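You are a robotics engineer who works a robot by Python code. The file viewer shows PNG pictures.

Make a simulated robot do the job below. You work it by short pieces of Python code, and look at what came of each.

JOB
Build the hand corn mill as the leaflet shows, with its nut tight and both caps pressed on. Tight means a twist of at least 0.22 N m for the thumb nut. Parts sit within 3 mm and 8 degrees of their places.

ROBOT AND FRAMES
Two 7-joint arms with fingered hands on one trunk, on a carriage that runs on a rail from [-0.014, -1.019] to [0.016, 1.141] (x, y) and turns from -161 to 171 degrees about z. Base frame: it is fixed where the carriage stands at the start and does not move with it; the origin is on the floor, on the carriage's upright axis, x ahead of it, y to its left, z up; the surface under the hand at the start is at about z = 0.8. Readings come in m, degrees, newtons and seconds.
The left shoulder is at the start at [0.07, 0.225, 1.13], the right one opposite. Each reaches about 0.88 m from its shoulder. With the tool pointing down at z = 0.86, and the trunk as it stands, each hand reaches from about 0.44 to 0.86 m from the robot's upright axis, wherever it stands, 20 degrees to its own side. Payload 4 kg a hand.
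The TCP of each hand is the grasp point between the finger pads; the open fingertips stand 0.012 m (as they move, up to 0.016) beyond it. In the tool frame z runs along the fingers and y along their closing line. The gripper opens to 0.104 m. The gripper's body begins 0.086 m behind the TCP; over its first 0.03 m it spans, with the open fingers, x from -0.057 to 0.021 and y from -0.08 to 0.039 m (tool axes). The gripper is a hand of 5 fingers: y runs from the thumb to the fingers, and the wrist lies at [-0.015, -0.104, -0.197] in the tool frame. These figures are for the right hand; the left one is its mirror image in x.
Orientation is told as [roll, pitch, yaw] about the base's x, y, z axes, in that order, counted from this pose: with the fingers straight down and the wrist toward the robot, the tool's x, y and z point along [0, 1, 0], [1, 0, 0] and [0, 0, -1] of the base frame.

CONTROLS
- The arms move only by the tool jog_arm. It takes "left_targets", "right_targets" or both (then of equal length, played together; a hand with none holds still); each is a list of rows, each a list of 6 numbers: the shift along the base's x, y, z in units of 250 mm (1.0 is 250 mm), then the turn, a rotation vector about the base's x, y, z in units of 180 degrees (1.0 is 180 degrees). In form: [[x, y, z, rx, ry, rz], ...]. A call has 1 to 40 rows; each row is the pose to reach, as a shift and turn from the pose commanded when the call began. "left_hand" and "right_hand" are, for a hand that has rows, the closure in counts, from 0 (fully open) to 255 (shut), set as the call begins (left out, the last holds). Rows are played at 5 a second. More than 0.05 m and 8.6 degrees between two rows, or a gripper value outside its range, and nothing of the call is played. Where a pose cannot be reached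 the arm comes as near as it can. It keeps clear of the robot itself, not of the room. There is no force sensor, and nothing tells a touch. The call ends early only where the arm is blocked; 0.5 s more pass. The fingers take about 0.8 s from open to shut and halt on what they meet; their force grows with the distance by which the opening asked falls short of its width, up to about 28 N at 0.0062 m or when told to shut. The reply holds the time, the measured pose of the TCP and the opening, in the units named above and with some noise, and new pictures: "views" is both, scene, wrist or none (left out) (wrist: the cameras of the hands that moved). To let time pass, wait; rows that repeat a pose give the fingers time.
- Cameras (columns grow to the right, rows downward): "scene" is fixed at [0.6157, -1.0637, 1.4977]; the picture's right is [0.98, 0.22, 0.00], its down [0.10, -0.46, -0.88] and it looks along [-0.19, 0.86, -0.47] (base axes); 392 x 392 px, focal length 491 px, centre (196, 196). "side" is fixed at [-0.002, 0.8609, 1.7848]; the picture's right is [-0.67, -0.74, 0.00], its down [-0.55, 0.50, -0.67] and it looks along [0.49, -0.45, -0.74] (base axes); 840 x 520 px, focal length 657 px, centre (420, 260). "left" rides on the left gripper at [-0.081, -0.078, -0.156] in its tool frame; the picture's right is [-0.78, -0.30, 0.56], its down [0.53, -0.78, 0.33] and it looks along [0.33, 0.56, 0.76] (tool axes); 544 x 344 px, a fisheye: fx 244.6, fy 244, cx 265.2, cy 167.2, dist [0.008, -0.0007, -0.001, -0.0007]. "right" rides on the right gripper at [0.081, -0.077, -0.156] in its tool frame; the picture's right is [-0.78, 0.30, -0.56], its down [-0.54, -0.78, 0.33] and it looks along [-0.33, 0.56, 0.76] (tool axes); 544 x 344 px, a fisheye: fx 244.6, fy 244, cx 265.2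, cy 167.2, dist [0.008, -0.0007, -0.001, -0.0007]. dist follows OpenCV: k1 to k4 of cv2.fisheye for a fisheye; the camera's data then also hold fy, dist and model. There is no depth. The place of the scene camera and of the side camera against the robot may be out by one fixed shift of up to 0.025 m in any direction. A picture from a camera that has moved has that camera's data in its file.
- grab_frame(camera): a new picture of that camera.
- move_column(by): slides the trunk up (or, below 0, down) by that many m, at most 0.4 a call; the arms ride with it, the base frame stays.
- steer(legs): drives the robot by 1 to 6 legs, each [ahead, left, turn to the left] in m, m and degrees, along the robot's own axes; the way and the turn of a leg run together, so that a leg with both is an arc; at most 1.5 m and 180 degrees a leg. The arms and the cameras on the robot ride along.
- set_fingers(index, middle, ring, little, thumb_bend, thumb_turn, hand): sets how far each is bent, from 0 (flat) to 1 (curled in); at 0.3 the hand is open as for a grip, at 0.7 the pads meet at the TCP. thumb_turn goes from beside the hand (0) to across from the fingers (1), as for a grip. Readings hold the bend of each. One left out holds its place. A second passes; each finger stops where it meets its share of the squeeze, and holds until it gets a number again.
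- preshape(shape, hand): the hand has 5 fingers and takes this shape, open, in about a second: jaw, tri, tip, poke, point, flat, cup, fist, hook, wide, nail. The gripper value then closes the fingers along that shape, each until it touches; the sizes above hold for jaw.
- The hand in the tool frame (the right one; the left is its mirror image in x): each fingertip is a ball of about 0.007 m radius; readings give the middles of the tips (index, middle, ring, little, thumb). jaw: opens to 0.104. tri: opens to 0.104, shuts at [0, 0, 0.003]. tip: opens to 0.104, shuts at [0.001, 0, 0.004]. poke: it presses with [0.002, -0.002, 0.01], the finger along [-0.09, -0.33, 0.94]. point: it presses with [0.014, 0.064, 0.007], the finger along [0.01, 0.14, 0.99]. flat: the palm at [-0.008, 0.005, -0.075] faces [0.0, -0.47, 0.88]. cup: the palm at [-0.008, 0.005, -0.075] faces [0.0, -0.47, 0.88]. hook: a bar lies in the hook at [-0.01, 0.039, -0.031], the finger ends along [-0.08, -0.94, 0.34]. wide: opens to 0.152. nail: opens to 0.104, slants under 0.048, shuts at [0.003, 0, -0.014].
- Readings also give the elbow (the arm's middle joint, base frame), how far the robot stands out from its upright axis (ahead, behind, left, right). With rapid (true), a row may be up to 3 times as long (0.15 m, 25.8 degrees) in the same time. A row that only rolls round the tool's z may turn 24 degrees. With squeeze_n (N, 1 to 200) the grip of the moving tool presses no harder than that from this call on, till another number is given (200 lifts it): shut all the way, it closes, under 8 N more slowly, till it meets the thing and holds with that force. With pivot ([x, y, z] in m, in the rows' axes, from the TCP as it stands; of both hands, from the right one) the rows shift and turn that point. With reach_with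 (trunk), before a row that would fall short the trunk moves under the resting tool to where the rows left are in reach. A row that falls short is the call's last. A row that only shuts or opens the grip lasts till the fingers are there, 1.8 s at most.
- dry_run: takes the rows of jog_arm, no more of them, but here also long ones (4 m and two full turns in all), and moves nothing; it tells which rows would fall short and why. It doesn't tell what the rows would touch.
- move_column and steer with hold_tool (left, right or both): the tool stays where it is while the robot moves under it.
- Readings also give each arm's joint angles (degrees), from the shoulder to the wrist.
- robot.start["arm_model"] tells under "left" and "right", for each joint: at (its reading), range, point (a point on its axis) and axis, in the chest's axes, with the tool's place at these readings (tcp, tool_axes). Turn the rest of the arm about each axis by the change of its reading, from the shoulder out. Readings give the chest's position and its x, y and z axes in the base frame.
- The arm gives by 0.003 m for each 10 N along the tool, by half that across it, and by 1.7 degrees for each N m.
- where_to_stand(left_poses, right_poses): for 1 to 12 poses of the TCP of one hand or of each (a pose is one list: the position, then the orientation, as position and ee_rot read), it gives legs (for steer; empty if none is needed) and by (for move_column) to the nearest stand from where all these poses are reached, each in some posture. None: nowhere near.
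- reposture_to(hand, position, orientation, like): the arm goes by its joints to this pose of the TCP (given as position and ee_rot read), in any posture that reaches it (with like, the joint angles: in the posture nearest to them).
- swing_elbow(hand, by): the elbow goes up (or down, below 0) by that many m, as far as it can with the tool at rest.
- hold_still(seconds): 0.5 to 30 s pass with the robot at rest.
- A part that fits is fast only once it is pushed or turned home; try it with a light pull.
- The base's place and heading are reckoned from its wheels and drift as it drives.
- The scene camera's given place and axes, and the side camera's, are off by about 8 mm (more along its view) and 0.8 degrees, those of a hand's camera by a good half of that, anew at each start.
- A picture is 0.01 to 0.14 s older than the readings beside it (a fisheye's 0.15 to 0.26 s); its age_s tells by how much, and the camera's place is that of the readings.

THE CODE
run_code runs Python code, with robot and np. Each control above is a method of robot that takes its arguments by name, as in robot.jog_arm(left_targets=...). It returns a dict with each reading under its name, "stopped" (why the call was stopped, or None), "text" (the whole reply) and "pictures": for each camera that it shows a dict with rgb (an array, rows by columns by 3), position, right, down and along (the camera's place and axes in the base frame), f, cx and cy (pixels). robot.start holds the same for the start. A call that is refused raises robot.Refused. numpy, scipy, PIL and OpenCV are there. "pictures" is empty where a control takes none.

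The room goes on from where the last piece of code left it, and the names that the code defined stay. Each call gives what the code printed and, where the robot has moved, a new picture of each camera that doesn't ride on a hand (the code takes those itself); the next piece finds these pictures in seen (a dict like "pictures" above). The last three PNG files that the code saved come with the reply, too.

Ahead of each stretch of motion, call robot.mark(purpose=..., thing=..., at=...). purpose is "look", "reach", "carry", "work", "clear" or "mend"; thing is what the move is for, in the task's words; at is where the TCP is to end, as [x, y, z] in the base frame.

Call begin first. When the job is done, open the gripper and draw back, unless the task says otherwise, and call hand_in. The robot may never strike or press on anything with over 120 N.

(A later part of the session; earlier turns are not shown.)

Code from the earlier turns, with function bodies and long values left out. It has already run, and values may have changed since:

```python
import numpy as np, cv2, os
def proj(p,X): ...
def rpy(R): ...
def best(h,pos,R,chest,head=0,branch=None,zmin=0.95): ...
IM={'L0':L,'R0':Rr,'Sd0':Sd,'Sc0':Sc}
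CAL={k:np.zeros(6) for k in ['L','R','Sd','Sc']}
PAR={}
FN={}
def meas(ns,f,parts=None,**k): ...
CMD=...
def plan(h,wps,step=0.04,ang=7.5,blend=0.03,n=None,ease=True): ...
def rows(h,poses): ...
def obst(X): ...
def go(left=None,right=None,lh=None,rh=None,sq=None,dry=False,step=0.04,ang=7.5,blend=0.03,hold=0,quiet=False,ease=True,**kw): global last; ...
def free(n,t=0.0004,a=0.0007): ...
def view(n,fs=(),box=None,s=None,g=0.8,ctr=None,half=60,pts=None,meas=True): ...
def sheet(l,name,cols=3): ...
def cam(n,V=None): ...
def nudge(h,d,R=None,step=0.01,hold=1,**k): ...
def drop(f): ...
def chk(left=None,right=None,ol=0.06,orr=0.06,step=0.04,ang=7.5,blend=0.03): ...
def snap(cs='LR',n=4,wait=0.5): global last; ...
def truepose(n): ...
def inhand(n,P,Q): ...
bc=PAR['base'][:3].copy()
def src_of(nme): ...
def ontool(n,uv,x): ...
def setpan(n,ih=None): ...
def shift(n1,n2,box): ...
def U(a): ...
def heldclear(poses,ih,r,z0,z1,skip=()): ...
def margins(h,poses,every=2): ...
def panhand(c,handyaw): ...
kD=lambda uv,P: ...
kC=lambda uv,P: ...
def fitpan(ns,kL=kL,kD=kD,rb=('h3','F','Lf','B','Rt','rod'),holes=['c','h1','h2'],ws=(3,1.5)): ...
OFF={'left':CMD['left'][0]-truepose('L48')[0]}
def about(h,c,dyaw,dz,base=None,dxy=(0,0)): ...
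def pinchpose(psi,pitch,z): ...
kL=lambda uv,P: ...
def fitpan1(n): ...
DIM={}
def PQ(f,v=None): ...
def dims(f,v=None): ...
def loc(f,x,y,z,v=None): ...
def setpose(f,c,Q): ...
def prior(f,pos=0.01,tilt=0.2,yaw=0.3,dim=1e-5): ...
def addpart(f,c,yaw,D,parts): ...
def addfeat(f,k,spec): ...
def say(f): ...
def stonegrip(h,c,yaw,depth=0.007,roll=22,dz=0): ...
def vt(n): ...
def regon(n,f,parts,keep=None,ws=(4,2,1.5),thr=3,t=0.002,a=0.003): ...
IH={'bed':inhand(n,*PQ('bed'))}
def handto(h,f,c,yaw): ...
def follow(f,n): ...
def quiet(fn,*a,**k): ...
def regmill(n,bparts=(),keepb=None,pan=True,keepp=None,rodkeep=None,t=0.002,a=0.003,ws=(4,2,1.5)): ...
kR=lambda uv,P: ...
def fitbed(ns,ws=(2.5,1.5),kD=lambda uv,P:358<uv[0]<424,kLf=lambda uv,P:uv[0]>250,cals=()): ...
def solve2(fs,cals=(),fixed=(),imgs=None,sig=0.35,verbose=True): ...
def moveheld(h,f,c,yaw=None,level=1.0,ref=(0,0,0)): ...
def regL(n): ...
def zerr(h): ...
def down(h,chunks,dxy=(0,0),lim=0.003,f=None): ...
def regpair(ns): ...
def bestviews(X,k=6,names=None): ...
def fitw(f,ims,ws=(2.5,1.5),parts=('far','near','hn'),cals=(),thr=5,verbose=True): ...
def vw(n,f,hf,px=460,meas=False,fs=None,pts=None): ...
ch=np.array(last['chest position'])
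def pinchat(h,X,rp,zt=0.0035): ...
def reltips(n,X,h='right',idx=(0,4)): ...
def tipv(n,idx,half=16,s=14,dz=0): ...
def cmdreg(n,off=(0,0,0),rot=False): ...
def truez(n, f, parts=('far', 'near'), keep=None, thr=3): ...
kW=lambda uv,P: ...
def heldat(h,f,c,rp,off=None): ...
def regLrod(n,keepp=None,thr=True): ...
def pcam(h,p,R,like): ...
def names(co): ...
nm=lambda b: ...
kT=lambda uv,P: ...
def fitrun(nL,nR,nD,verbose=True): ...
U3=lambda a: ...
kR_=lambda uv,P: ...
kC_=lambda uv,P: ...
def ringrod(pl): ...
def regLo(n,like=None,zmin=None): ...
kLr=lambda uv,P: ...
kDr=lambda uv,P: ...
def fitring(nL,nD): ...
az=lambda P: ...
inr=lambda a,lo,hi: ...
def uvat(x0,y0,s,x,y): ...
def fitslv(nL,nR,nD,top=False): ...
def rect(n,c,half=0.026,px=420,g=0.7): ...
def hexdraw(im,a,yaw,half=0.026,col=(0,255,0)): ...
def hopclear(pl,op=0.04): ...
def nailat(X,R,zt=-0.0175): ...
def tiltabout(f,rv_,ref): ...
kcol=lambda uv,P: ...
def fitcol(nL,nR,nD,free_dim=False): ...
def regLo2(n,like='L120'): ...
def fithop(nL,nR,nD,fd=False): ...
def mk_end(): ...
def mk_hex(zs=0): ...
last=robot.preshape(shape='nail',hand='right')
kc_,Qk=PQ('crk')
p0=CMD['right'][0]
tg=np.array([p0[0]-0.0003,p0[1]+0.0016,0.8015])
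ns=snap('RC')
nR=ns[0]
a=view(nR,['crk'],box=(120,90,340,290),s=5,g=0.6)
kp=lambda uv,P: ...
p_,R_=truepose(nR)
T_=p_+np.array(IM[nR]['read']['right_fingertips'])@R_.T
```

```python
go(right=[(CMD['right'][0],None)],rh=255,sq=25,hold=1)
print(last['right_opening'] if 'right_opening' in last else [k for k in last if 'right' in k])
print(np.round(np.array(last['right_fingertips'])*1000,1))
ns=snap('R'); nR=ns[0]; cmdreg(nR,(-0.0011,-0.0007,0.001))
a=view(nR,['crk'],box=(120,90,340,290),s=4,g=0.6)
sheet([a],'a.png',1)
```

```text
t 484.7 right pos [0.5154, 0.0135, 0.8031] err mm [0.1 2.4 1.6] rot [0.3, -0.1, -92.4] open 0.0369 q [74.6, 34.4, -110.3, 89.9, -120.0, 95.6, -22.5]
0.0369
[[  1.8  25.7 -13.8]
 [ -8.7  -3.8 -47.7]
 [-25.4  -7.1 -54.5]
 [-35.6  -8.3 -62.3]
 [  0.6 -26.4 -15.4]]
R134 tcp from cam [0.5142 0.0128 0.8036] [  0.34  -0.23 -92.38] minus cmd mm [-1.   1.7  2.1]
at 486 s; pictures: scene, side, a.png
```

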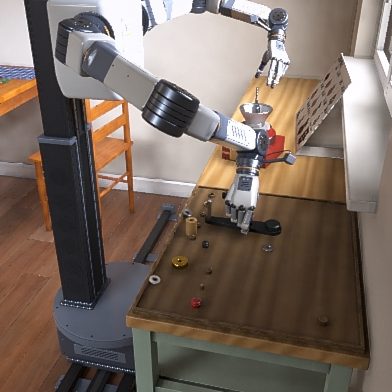

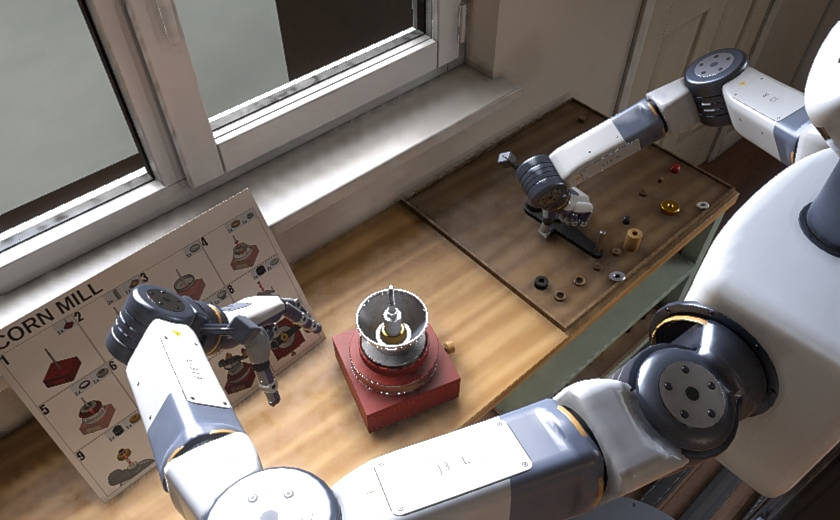

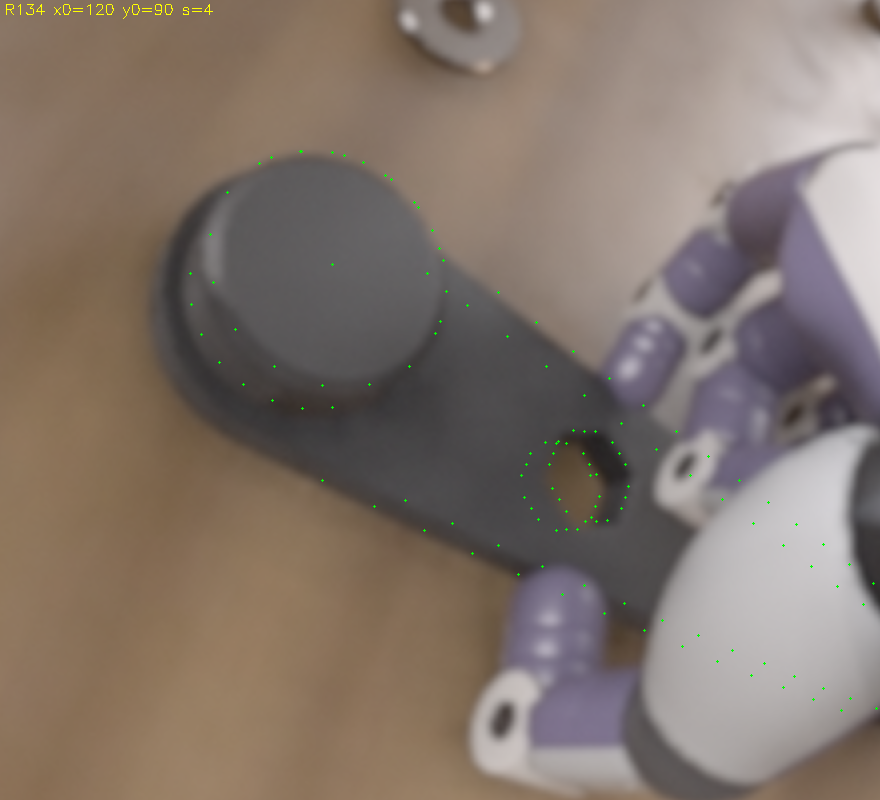

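```python
robot.mark(purpose='carry',thing='crank',at=[0.474,0.488,0.975])
nudge('right',[0,0,0.014],step=0.005)
print(last['right_opening'],np.round(np.array(last['right_fingertips'])*1000,1)[[0,4]])
ns=snap('RCD'); nR=ns[0]; cmdreg(nR,(-0.0011,-0.0007,0.001))
print('shift cw',shift('R134',nR,(155,125,235,200)),'hole',shift('R134',nR,(245,190,282,226)))
a=view(nR,[],box=(120,90,340,290),s=4,g=0.6)
b=view(ns[2],[],ctr=kc_,half=50,s=8)
sheet([a,b],'a.png',2)
```

```text
t 486.6 right pos [0.5162, 0.0123, 0.8171] err mm [0.9 1.2 1.6] rot [0.3, -0.1, -92.4] open 0.0329 q [76.0, 35.3, -109.9, 91.5, -119.2, 96.8, -22.8]
0.0329 [[  3.9  22.9 -14. ]
 [  2.8 -25.5 -14. ]]
R135 tcp from cam [0.5152 0.0108 0.816 ] [  0.2   -0.24 -92.32] minus cmd mm [-0.  -0.3  0.5]
shift cw (array([-2.68,  1.2 ]), 0.984) hole (array([-1.38, -1.23]), 0.784)
at 488 s; pictures: scene, side, a.png
```

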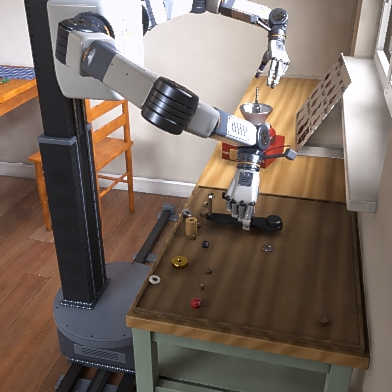

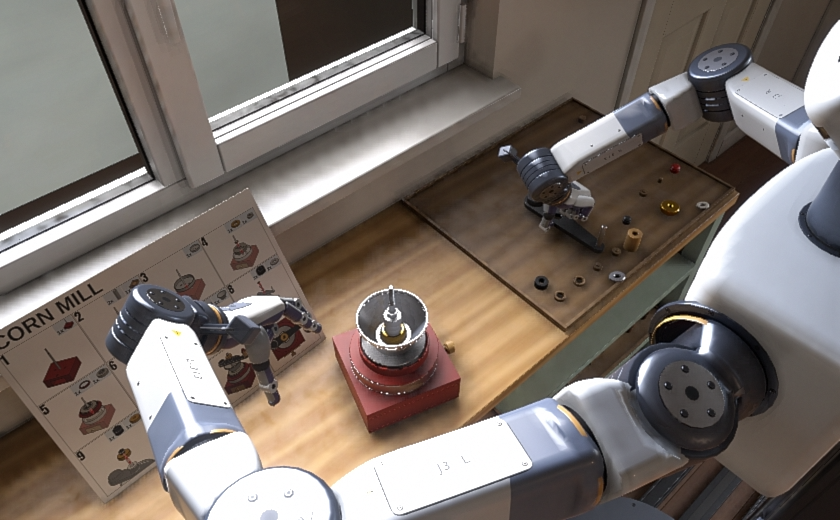

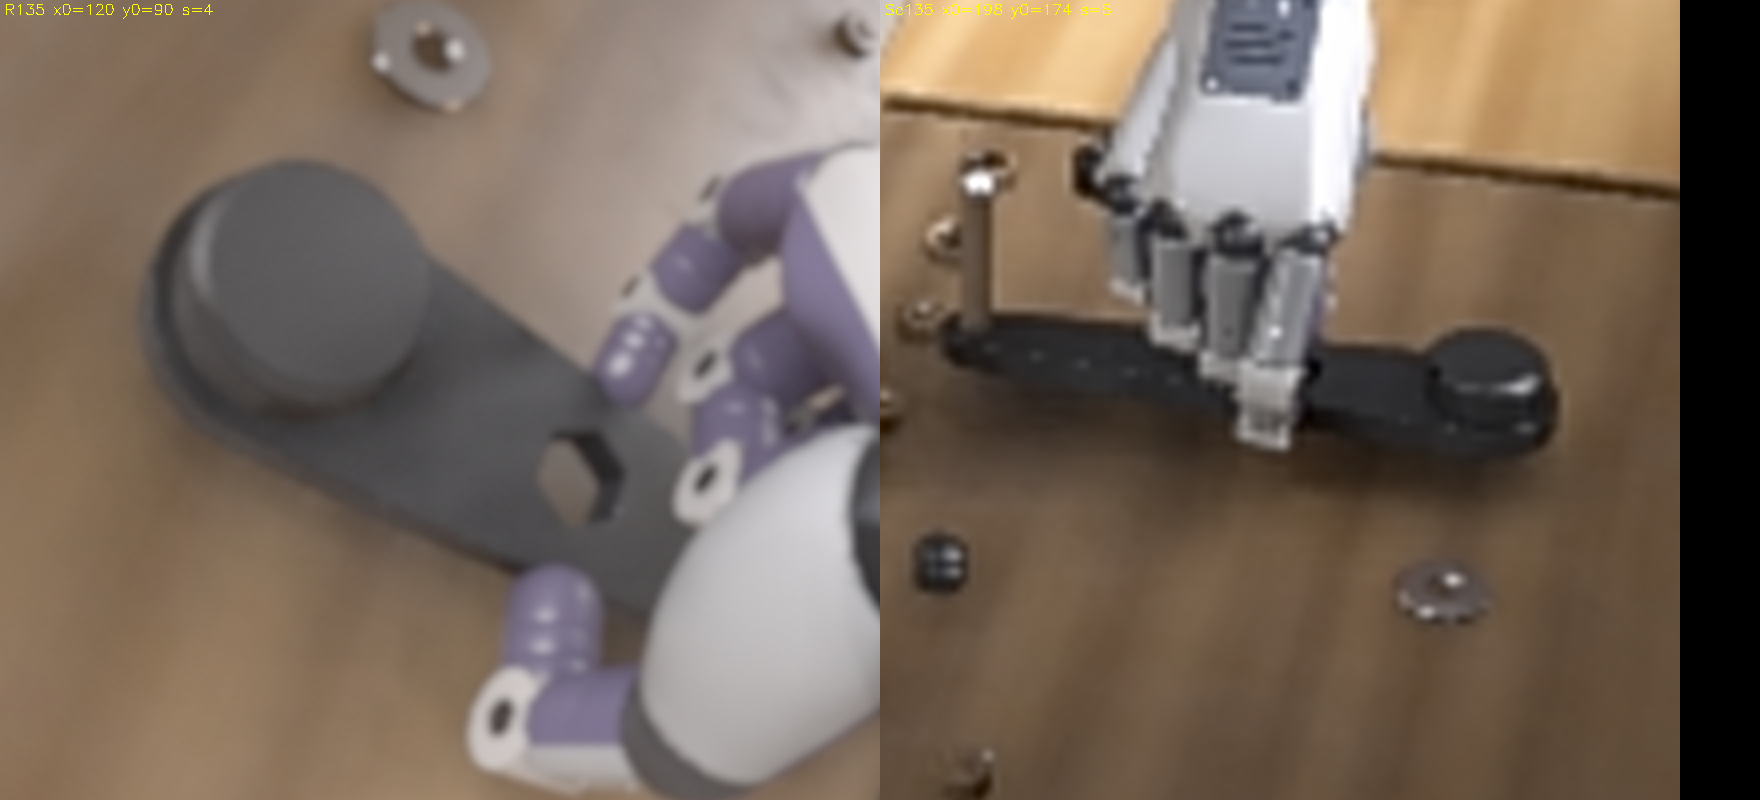

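```python
kc0=PAR['crk'].copy()
drop('crk'); PAR['crk'][2]+=0.0135
sheet([view(nR,['crk'],box=(120,90,340,290),s=4,g=0.6),view('Sc135',['crk'],ctr=kc_,half=50,s=8),view('Sd135',['crk'],ctr=kc_,half=50,s=8)],'a.png',2)
```

```text
at 488 s; pictures: a.png
```

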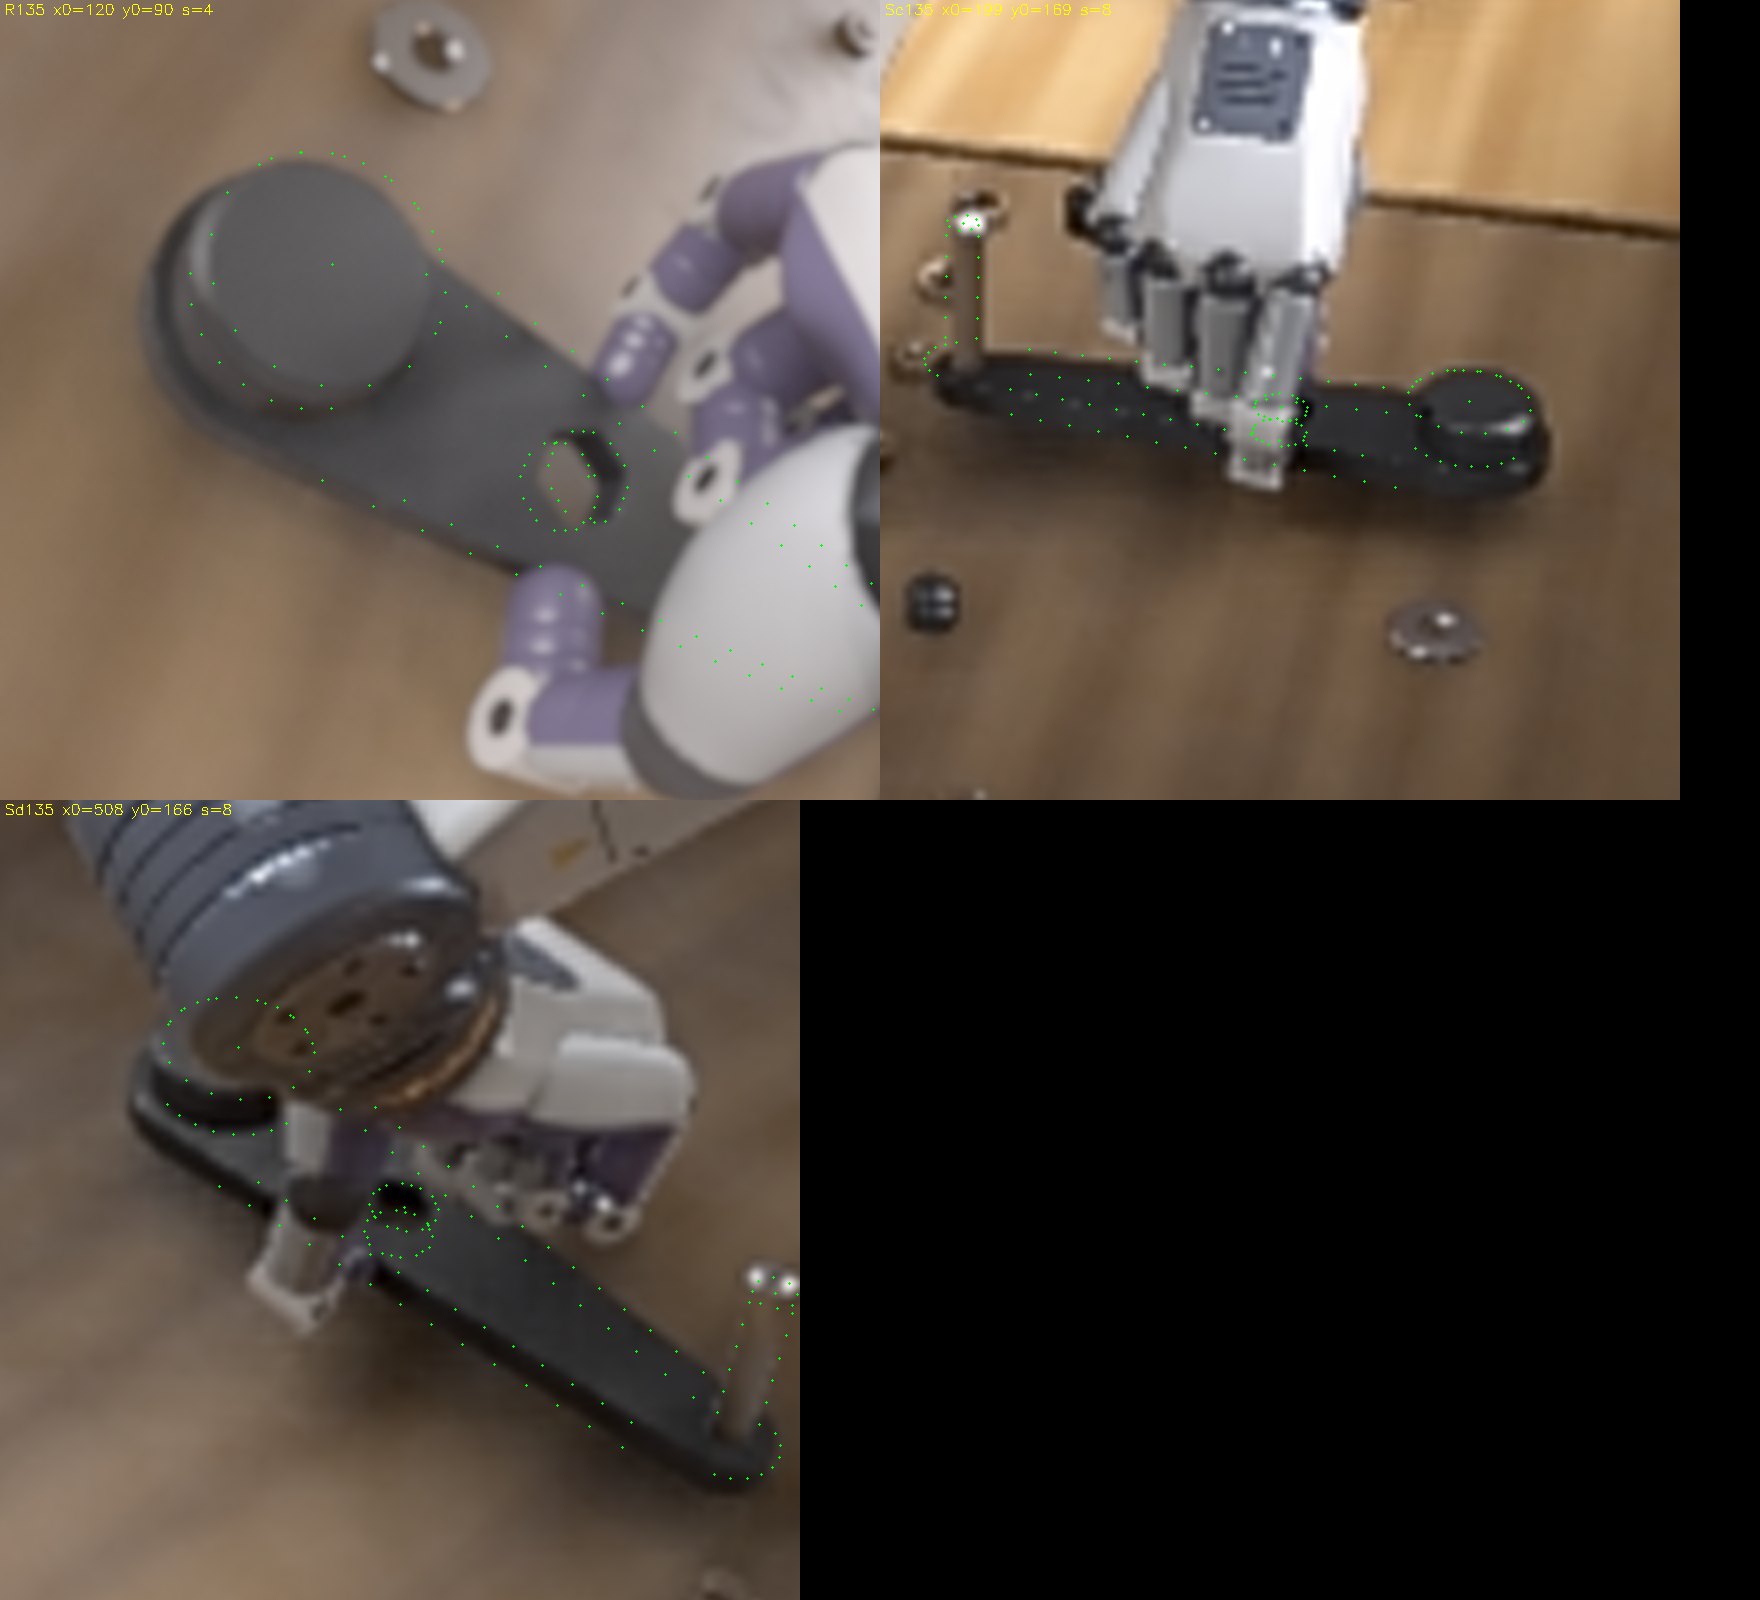

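```python
PAR['crk'][0]+=0.0015
prior('crk',0.004,0.06,0.05,1e-5)
kpR=lambda uv,P: uv[0]<278 and not(uv[1]>228 and uv[0]>243) and not(uv[0]>264 and uv[1]<190)
free(nR,0.0007,0.002)
for w in (4,2.5,1.5):
    drop('crk')
    meas([nR],'crk',['e1','b2','hex','cw'],w=w,thr=1.5,keep=kpR)
    meas(['Sc135'],'crk',['pin','cwf'],w=min(w,2),thr=4)
    meas(['Sc135'],'crk',['e2'],w=min(w,2),thr=4,keep=lambda uv,P: uv[0]<228 or uv[0]>256)
    meas(['Sd135'],'crk',['b2','e1','pin'],w=min(w,2),thr=3,keep=lambda uv,P: uv[0]>560 and uv[1]>222)
    solve2(['crk'],[nR],verbose=(w==1.5))
say('crk')
sheet([view(nR,['crk'],box=(120,90,340,290),s=4,g=0.6),view('Sc135',['crk'],ctr=kc_,half=50,s=8),view('Sd135',['crk'],ctr=kc_,half=50,s=8)],'a.png',2)
IH['crk']=inhand(nR,*PQ('crk')); print(np.round(IH['crk'][0]*1000,1),np.round(IH['crk'][1],3))
```

```text
calR135 [ 1.5  0.3 -1.7  1.3 -3.2  0. ] +- [0.3 0.4 0.4 1.9 1.8 1.9]
crk [ 522.8   11.3  834.4  -10.1    2.7 3121.8] +- [0.3 0.3 0.2 7.8 3.3 3.1]
{('R135', 'crk'): (36, 0.2), ('Sc135', 'crk'): (27, 0.14), ('Sd135', 'crk'): (22, 0.08)}
crk c [0.5228 0.0113 0.8344] from rod mm [  48.7 -477.1] axis deg [0.2 0.6] yaw 178.9 {'Lp': np.float64(106.4), 'Lc': np.float64(59.7), 'w0': np.float64(23.9), 'w1': np.float64(11.8), 't': np.float64(9.4), 'rc': np.float64(19.3), 'hc': np.float64(12.4), 'rp': np.float64(5.2), 'hp': np.float64(51.6), 'a': np.float64(8.3)}
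[  5.7  -0.2 -20.3] [[-1.     0.021  0.009]
 [ 0.021  1.    -0.008]
 [-0.009 -0.007 -1.   ]]
at 488 s; pictures: a.png
```

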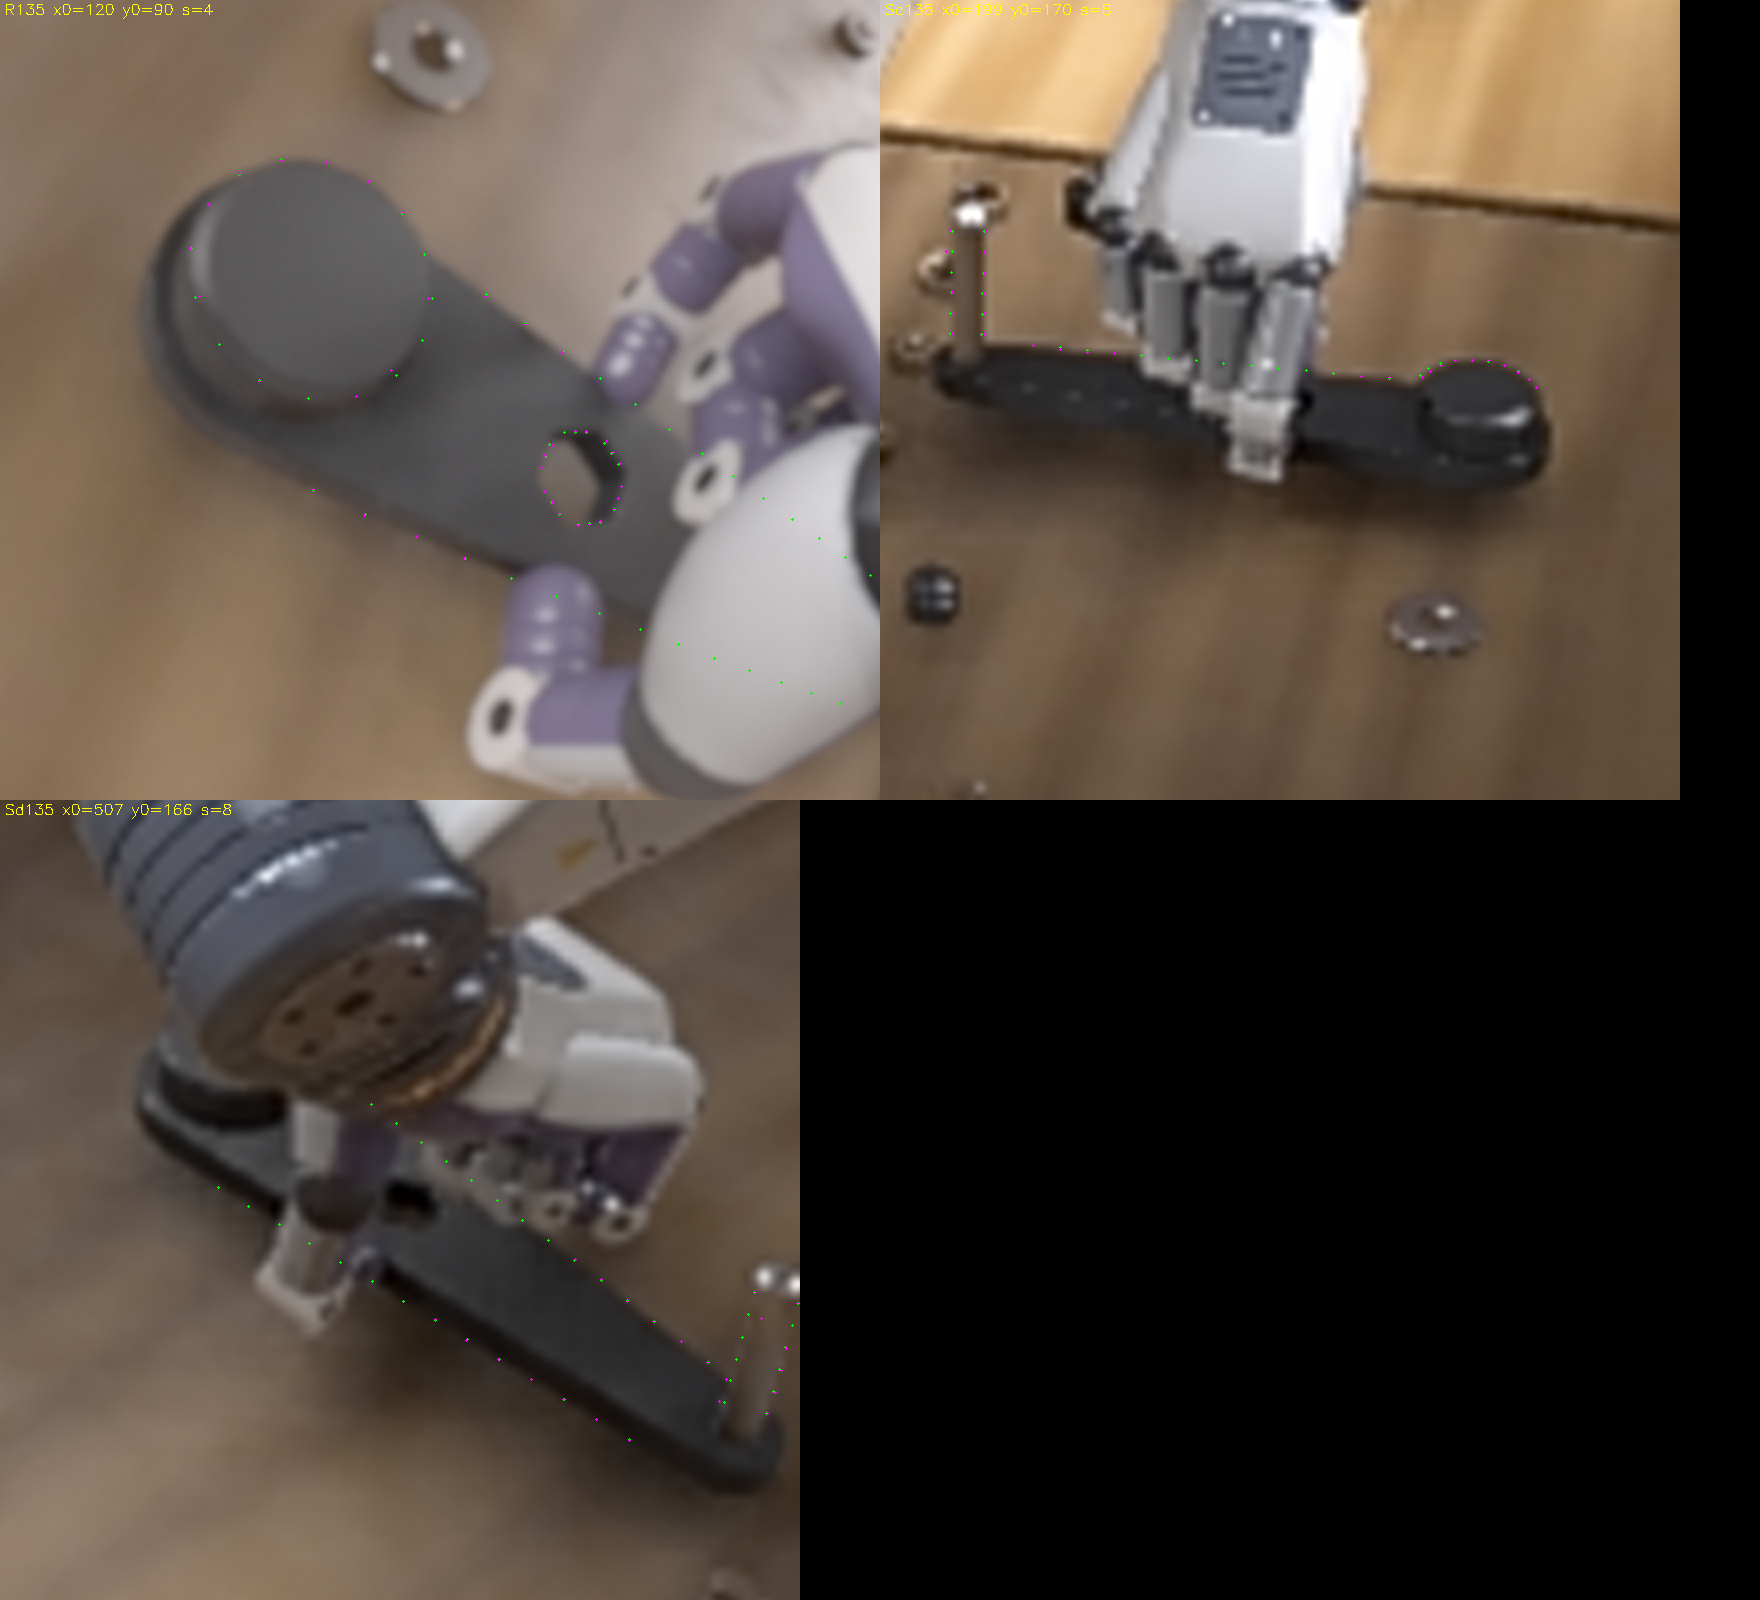

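```python
print(list(FN['slv']),DIM['slv'],np.round(PAR['slv'],4))
HX=np.r_[bc[:2],0.9875]
cand=[]
for n in IM:
    if n[0] in 'LR' and n[1:].isdigit() and int(n[1:])>=108:
        p=cam(n); uv=proj(p,HX)[0]; d=np.linalg.norm(p['position']-HX)
        if 0<uv[0]<544 and 0<uv[1]<344 and np.dot(HX-p['position'],p['along'])>0: cand.append((n,round(d,3),np.round(uv).tolist(),round(float(np.degrees(np.arcsin((p['position'][2]-HX[2])/d)))),n in CAL))
for c in cand: print(c)
```

```text
['hex', 'hole', 'sh', 'shn', 'sil', 'fl', 'fb', 'fs', 'bb', 'cc'] ['a', 'hx', 'r', 'L', 'rf', 'H', 'ri', 'rb'] [0.4742 0.4884 0.9875 0.     0.     1.2741 0.008  0.0105 0.0128 0.063  0.018  0.0746 0.0053 0.0163]
('L108', np.float64(0.315), [300.0, 90.0], 41, True)
('R108', np.float64(0.176), [268.0, 207.0], 61, True)
('L109', np.float64(0.315), [300.0, 90.0], 41, True)
('L116', np.float64(0.315), [300.0, 90.0], 41, True)
('R116', np.float64(0.262), [253.0, 223.0], 81, True)
('L117', np.float64(0.315), [300.0, 90.0], 41, True)
('R117', np.float64(0.188), [265.0, 215.0], 76, True)
('L118', np.float64(0.315), [300.0, 90.0], 41, True)
('R118', np.float64(0.17), [268.0, 210.0], 74, False)
('L119', np.float64(0.314), [300.0, 90.0], 41, True)
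('R119', np.float64(0.147), [274.0, 201.0], 72, False)
('L120', np.float64(0.315), [300.0, 90.0], 41, True)
('R127', np.float64(0.311), [238.0, 242.0], 75, False)
('L128', np.float64(0.315), [300.0, 90.0], 41, True)
('R128', np.float64(0.206), [259.0, 214.0], 66, True)
('L129', np.float64(0.315), [300.0, 90.0], 41, True)
('R129', np.float64(0.188), [267.0, 207.0], 64, True)
('L130', np.float64(0.315), [300.0, 90.0], 41, True)
('R130', np.float64(0.183), [270.0, 202.0], 63, True)
('L131', np.float64(0.315), [300.0, 90.0], 41, True)
('R131', np.float64(0.175), [273.0, 199.0], 62, True)
('L132', np.float64(0.315), [300.0, 90.0], 41, True)
at 488 s; pictures: none, as the robot has not moved
```

```python
l=[]
for n in ['R108','R117','R128','R129','R131','L132']:
    l.append(rect(n,HX,half=0.018,px=450))
for n in ['R108','R117','R128','R129','R131','L132']:
    l.append(hexdraw(rect(n,HX,half=0.018,px=450),0.008,13,half=0.018))
sheet(l[:3]+l[6:9]+l[3:6]+l[9:],'a.png',3)
```

```text
at 488 s; pictures: a.png
```

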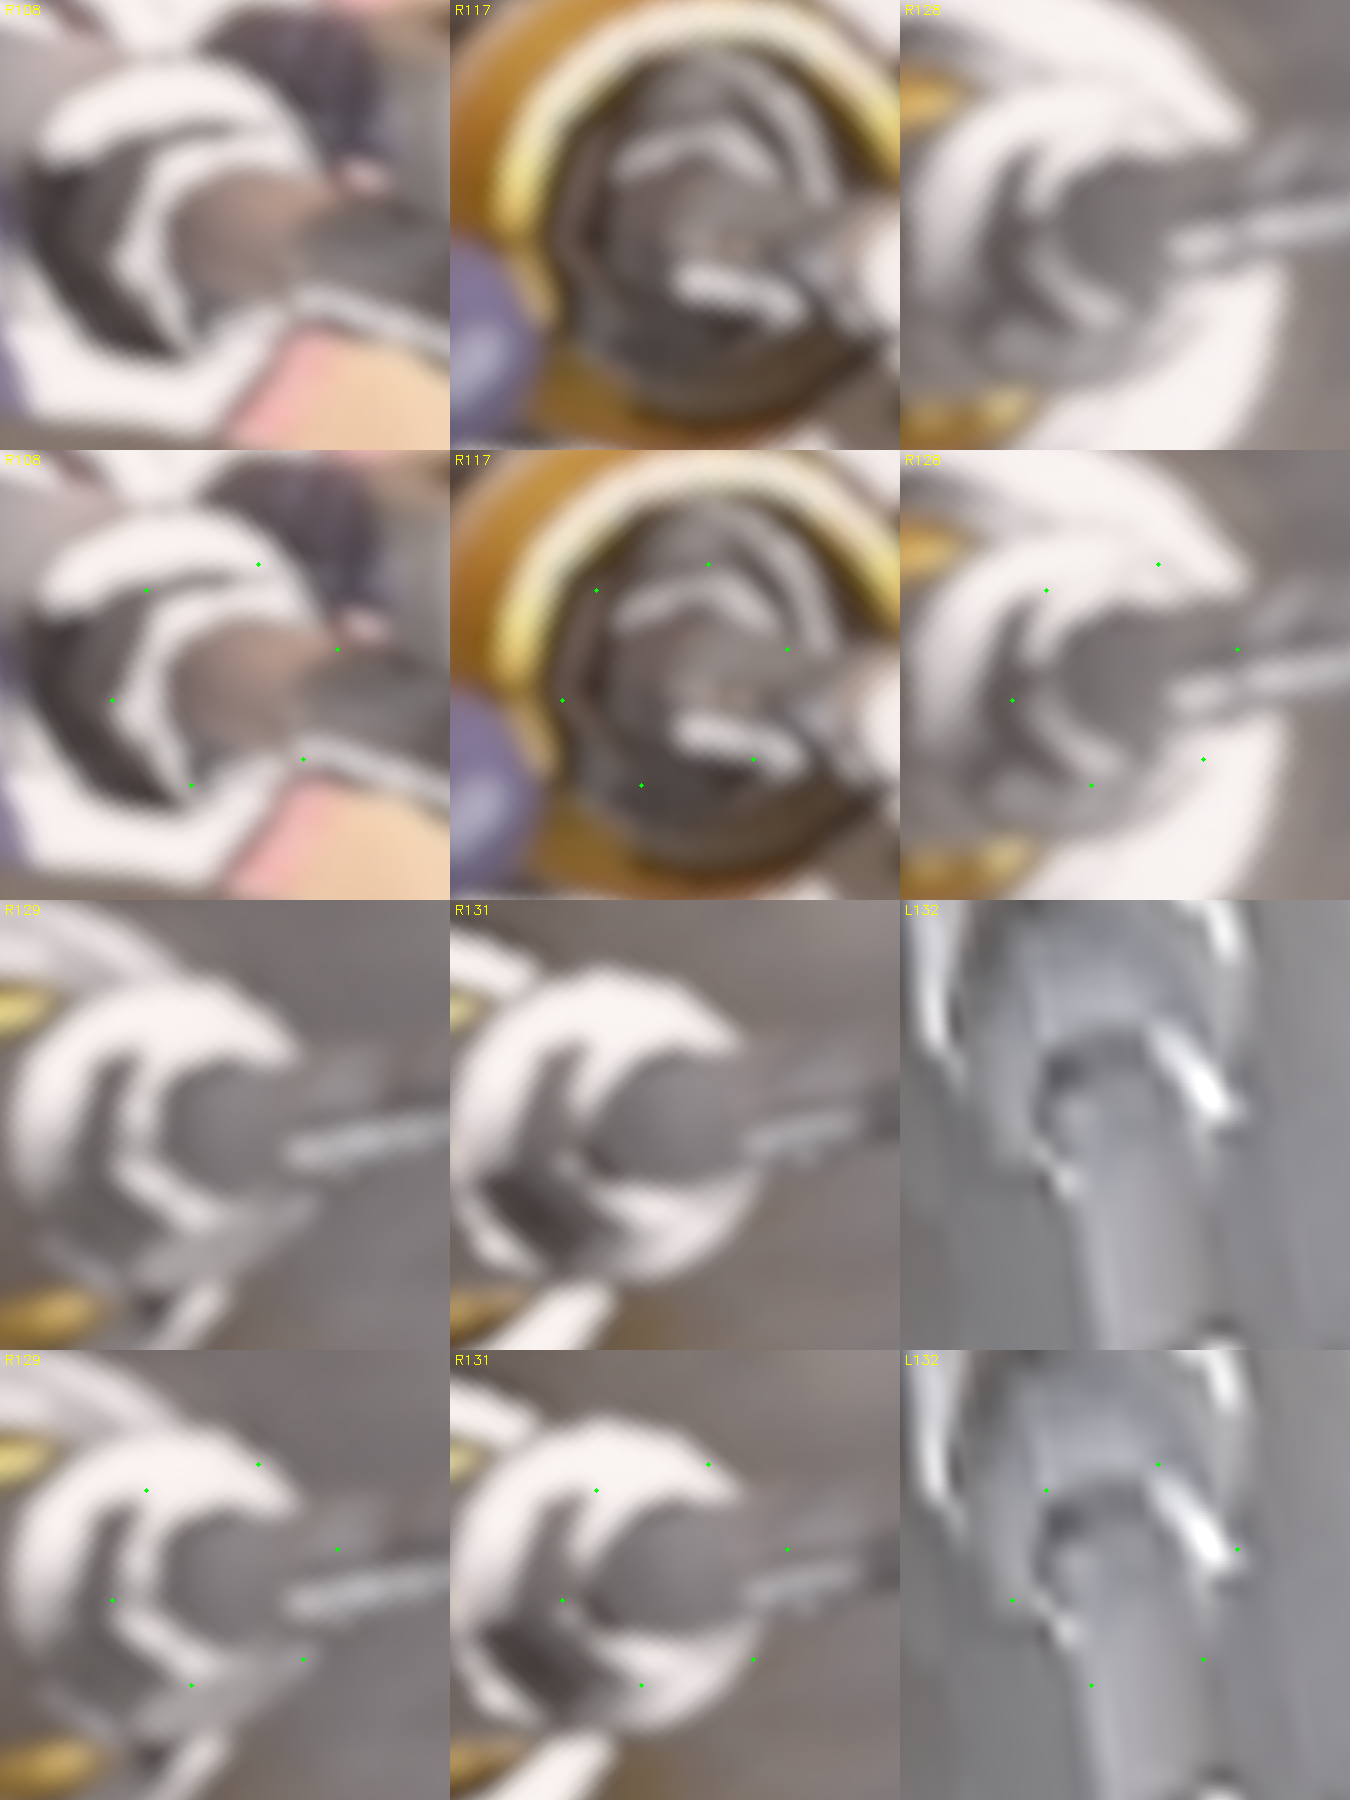

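```python
HS=np.r_[bc[:2],0.9775]
l=[]
for n in ['R108','R119','R129','R130','R131','L120']:
    im=rect(n,HS,half=0.016,px=480,g=1.3)
    im2=im.copy()
    for yw,col in((13,(0,255,0)),):
        t=np.radians(yw+60*np.arange(7)); q=(240+np.c_[np.cos(t),-np.sin(t)]*0.008/np.cos(np.pi/6)/0.016*240).astype(np.int32)
        cv2.polylines(im2,[q],False,col,1)
    l+= [im2]
sheet(l,'a.png',3)
sheet([view(n,[],ctr=HX,half=22,s=14,g=1.0) for n in ['L120','L132','Sd132','Sd135']],'b.png',2)
```

```text
at 488 s; pictures: a.png, b.png
```

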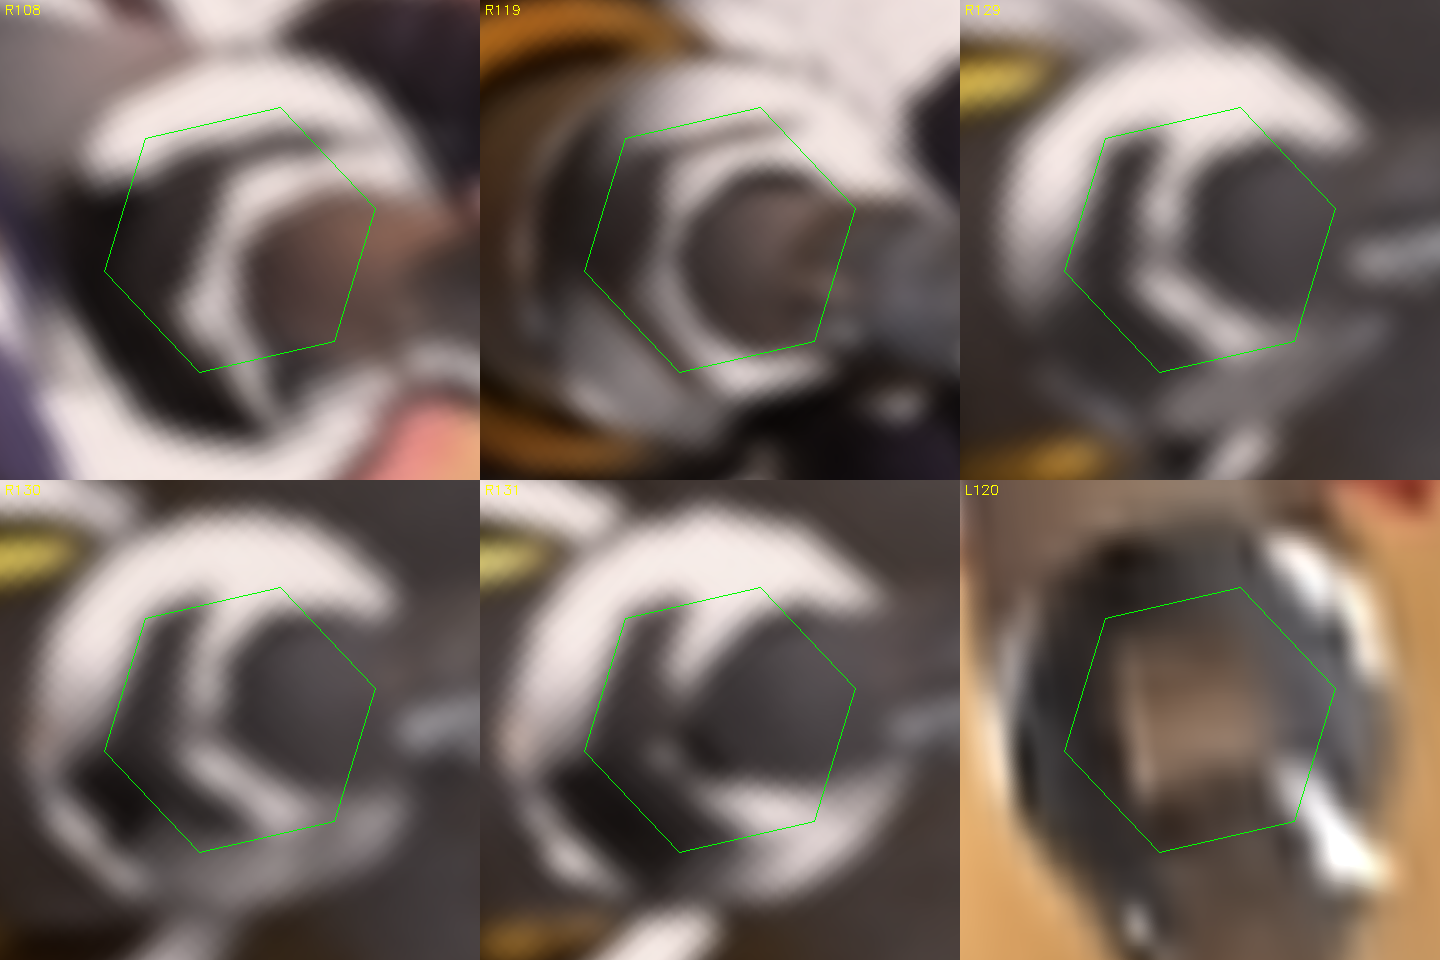

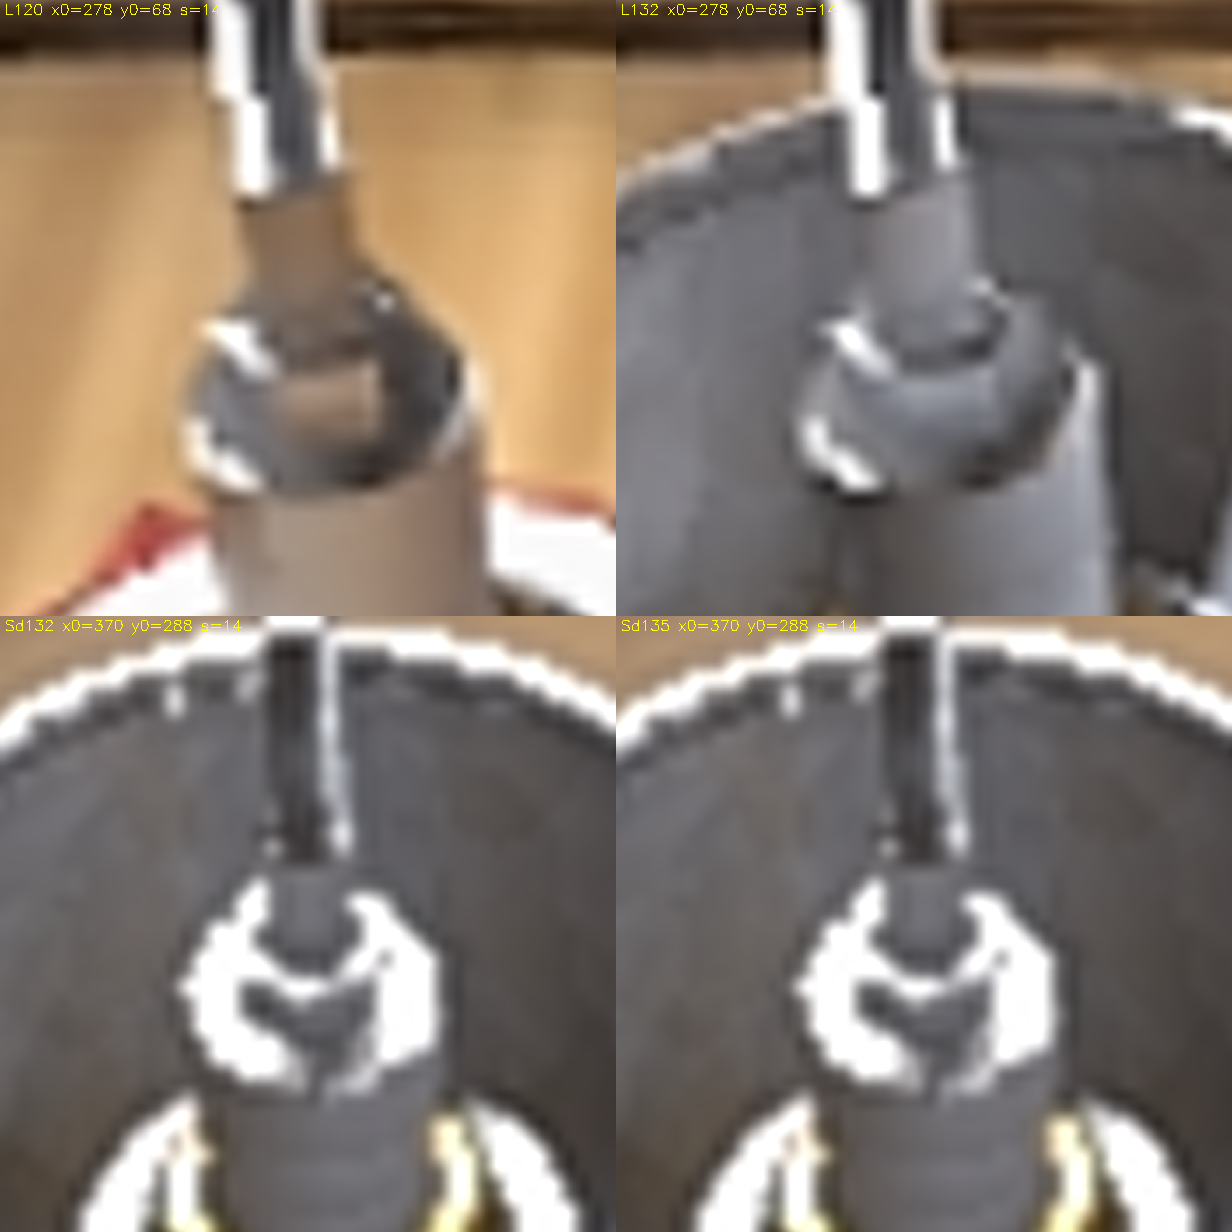

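```python
OFF['right']=np.array([0.0005,-0.0025,0.0])
hov=np.r_[bc[:2],1.045+0.016+0.0094]
pT,RT_=handto('right','crk',hov,-17); print(pT,rpy(RT_))
p0,Rc=CMD['right']
W=[(p0+[0,0,0.045],Rc),(np.array([0.515,0.12,1.0]),[0,0,-45]),(np.array([0.495,0.30,1.065]),[0,0,25]),(pT+[0,-0.04,0.012],[rpy(RT_)[0],rpy(RT_)[1],66]),(pT,RT_)]
chk(right=W,orr=0.025,step=0.035,ang=7)
pl=plan('right',W,0.035,7,0.03); print(margins('right',pl))
for dz in (0,-0.03,-0.06,-0.082): print(dz,best('right',pT+[0,0,dz],RT_,ch,branch=-1))
```

```text
[0.4799 0.4842 1.05  ] [ 0.5137  0.432  71.818 ]
right 27 rows {'table': (0.019, 0, 23), 'rod': (0.003, 25, 14)}
arm-arm (np.float64(0.079), 26)
every row is in reach
right 
[22, 20, 20, 20, 22, 24, 23, 23, 24, 27, 32, 37, 18, 10, 10]
0 (np.float64(10.246108824183068), array([ 127.3267,  -12.7539, -133.2065,   86.931 ,  -23.31  ,   16.6067,  161.163 ]), array([0.3434, 0.1466, 1.4303]))
-0.03 (np.float64(9.8445250355918), array([ 101.0078,   -0.0075, -106.8715,   86.7826,  -88.0192,   38.506 , -162.1555]), array([0.4088, 0.0765, 1.3013]))
-0.06 (np.float64(11.13314218245793), array([  97.6847,   -0.4418, -108.2563,   86.1542,  -91.9855,   36.9499, -160.8669]), array([0.4116, 0.0789, 1.2813]))
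-0.082 (np.float64(12.165238516506065), array([ 101.2362,   -3.3547, -116.5363,   85.3861,  -87.8423,   28.9061, -159.8348]), array([0.4076, 0.0951, 1.2993]))
at 490 s; pictures: scene, side
```

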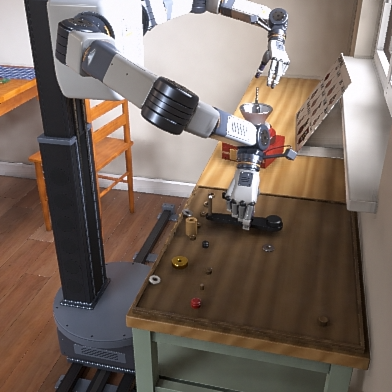

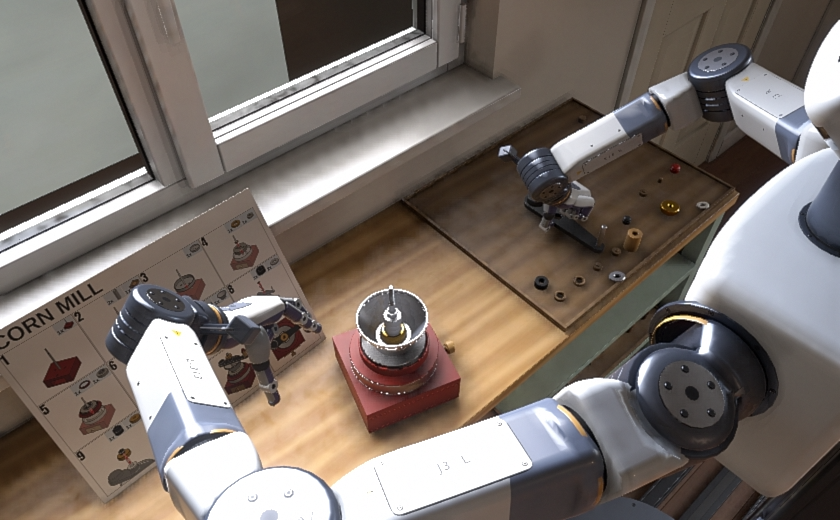

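```python
pl2=pl+[(pT+[0,0,-dz],RT_) for dz in (0.02,0.04,0.06,0.085)]
r_=robot.dry_run(right_targets=rows('right',pl2)); print(r_['text'][:900])
# crank ends along the path
mn={}
for i,(p,R) in enumerate(pl):
    c=p+R@IH['crk'][0]; Q=R@IH['crk'][1]
    X=np.array([c+Q@np.array([x,y,z]) for x in np.linspace(-0.084,0.118,9) for y in(-0.024,0.024) for z in(-0.0094,0.012)])
    for k,v in obst(X).items():
        if k not in mn or v.min()<mn[k][0]: mn[k]=(round(float(v.min()),3),i)
print(mn)
for i in range(0,27,2): print(i,np.round(pl[i][0],3),np.round(rpy(pl[i][1])))
```

```text
every row is in reach
right fingertips at the last pose, as now bent (base frame): [[0.484, 0.509, 0.979], [0.489, 0.481, 1.024], [0.503, 0.475, 1.031], [0.514, 0.469, 1.035], [0.469, 0.463, 0.979]]
{'table': (0.039, 0), 'rod': (0.018, 25), 'base': (0.197, 26), 'sill': (0.122, 3), 'wall': (0.167, 3), 'leaf': (0.157, 26), 'stack0': (0.169, 26), 'stack1': (0.088, 26), 'stack2': (0.074, 26)}
0 [0.515 0.011 0.832] [  0.   0. -93.]
2 [0.515 0.033 0.888] [  0.   0. -83.]
4 [0.515 0.064 0.928] [  0.   0. -70.]
6 [0.515 0.095 0.968] [  0.   0. -56.]
8 [0.514 0.127 1.001] [  0.   0. -42.]
10 [0.51  0.161 1.015] [  0.   0. -29.]
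12 [0.507 0.196 1.028] [  0.   0. -15.]
14 [0.503 0.231 1.04 ] [ 0.  0. -2.]
16 [0.499 0.266 1.053] [ 0.  0. 12.]
18 [0.495 0.303 1.064] [ 0.  0. 25.]
20 [0.49  0.35  1.064] [ 0.  0. 39.]
22 [0.485 0.397 1.063] [ 0.  0. 53.]
24 [0.48  0.45  1.059] [ 0.  0. 66.]
26 [0.48  0.484 1.05 ] [ 1.  0. 72.]
at 492 s; pictures: scene, side
```

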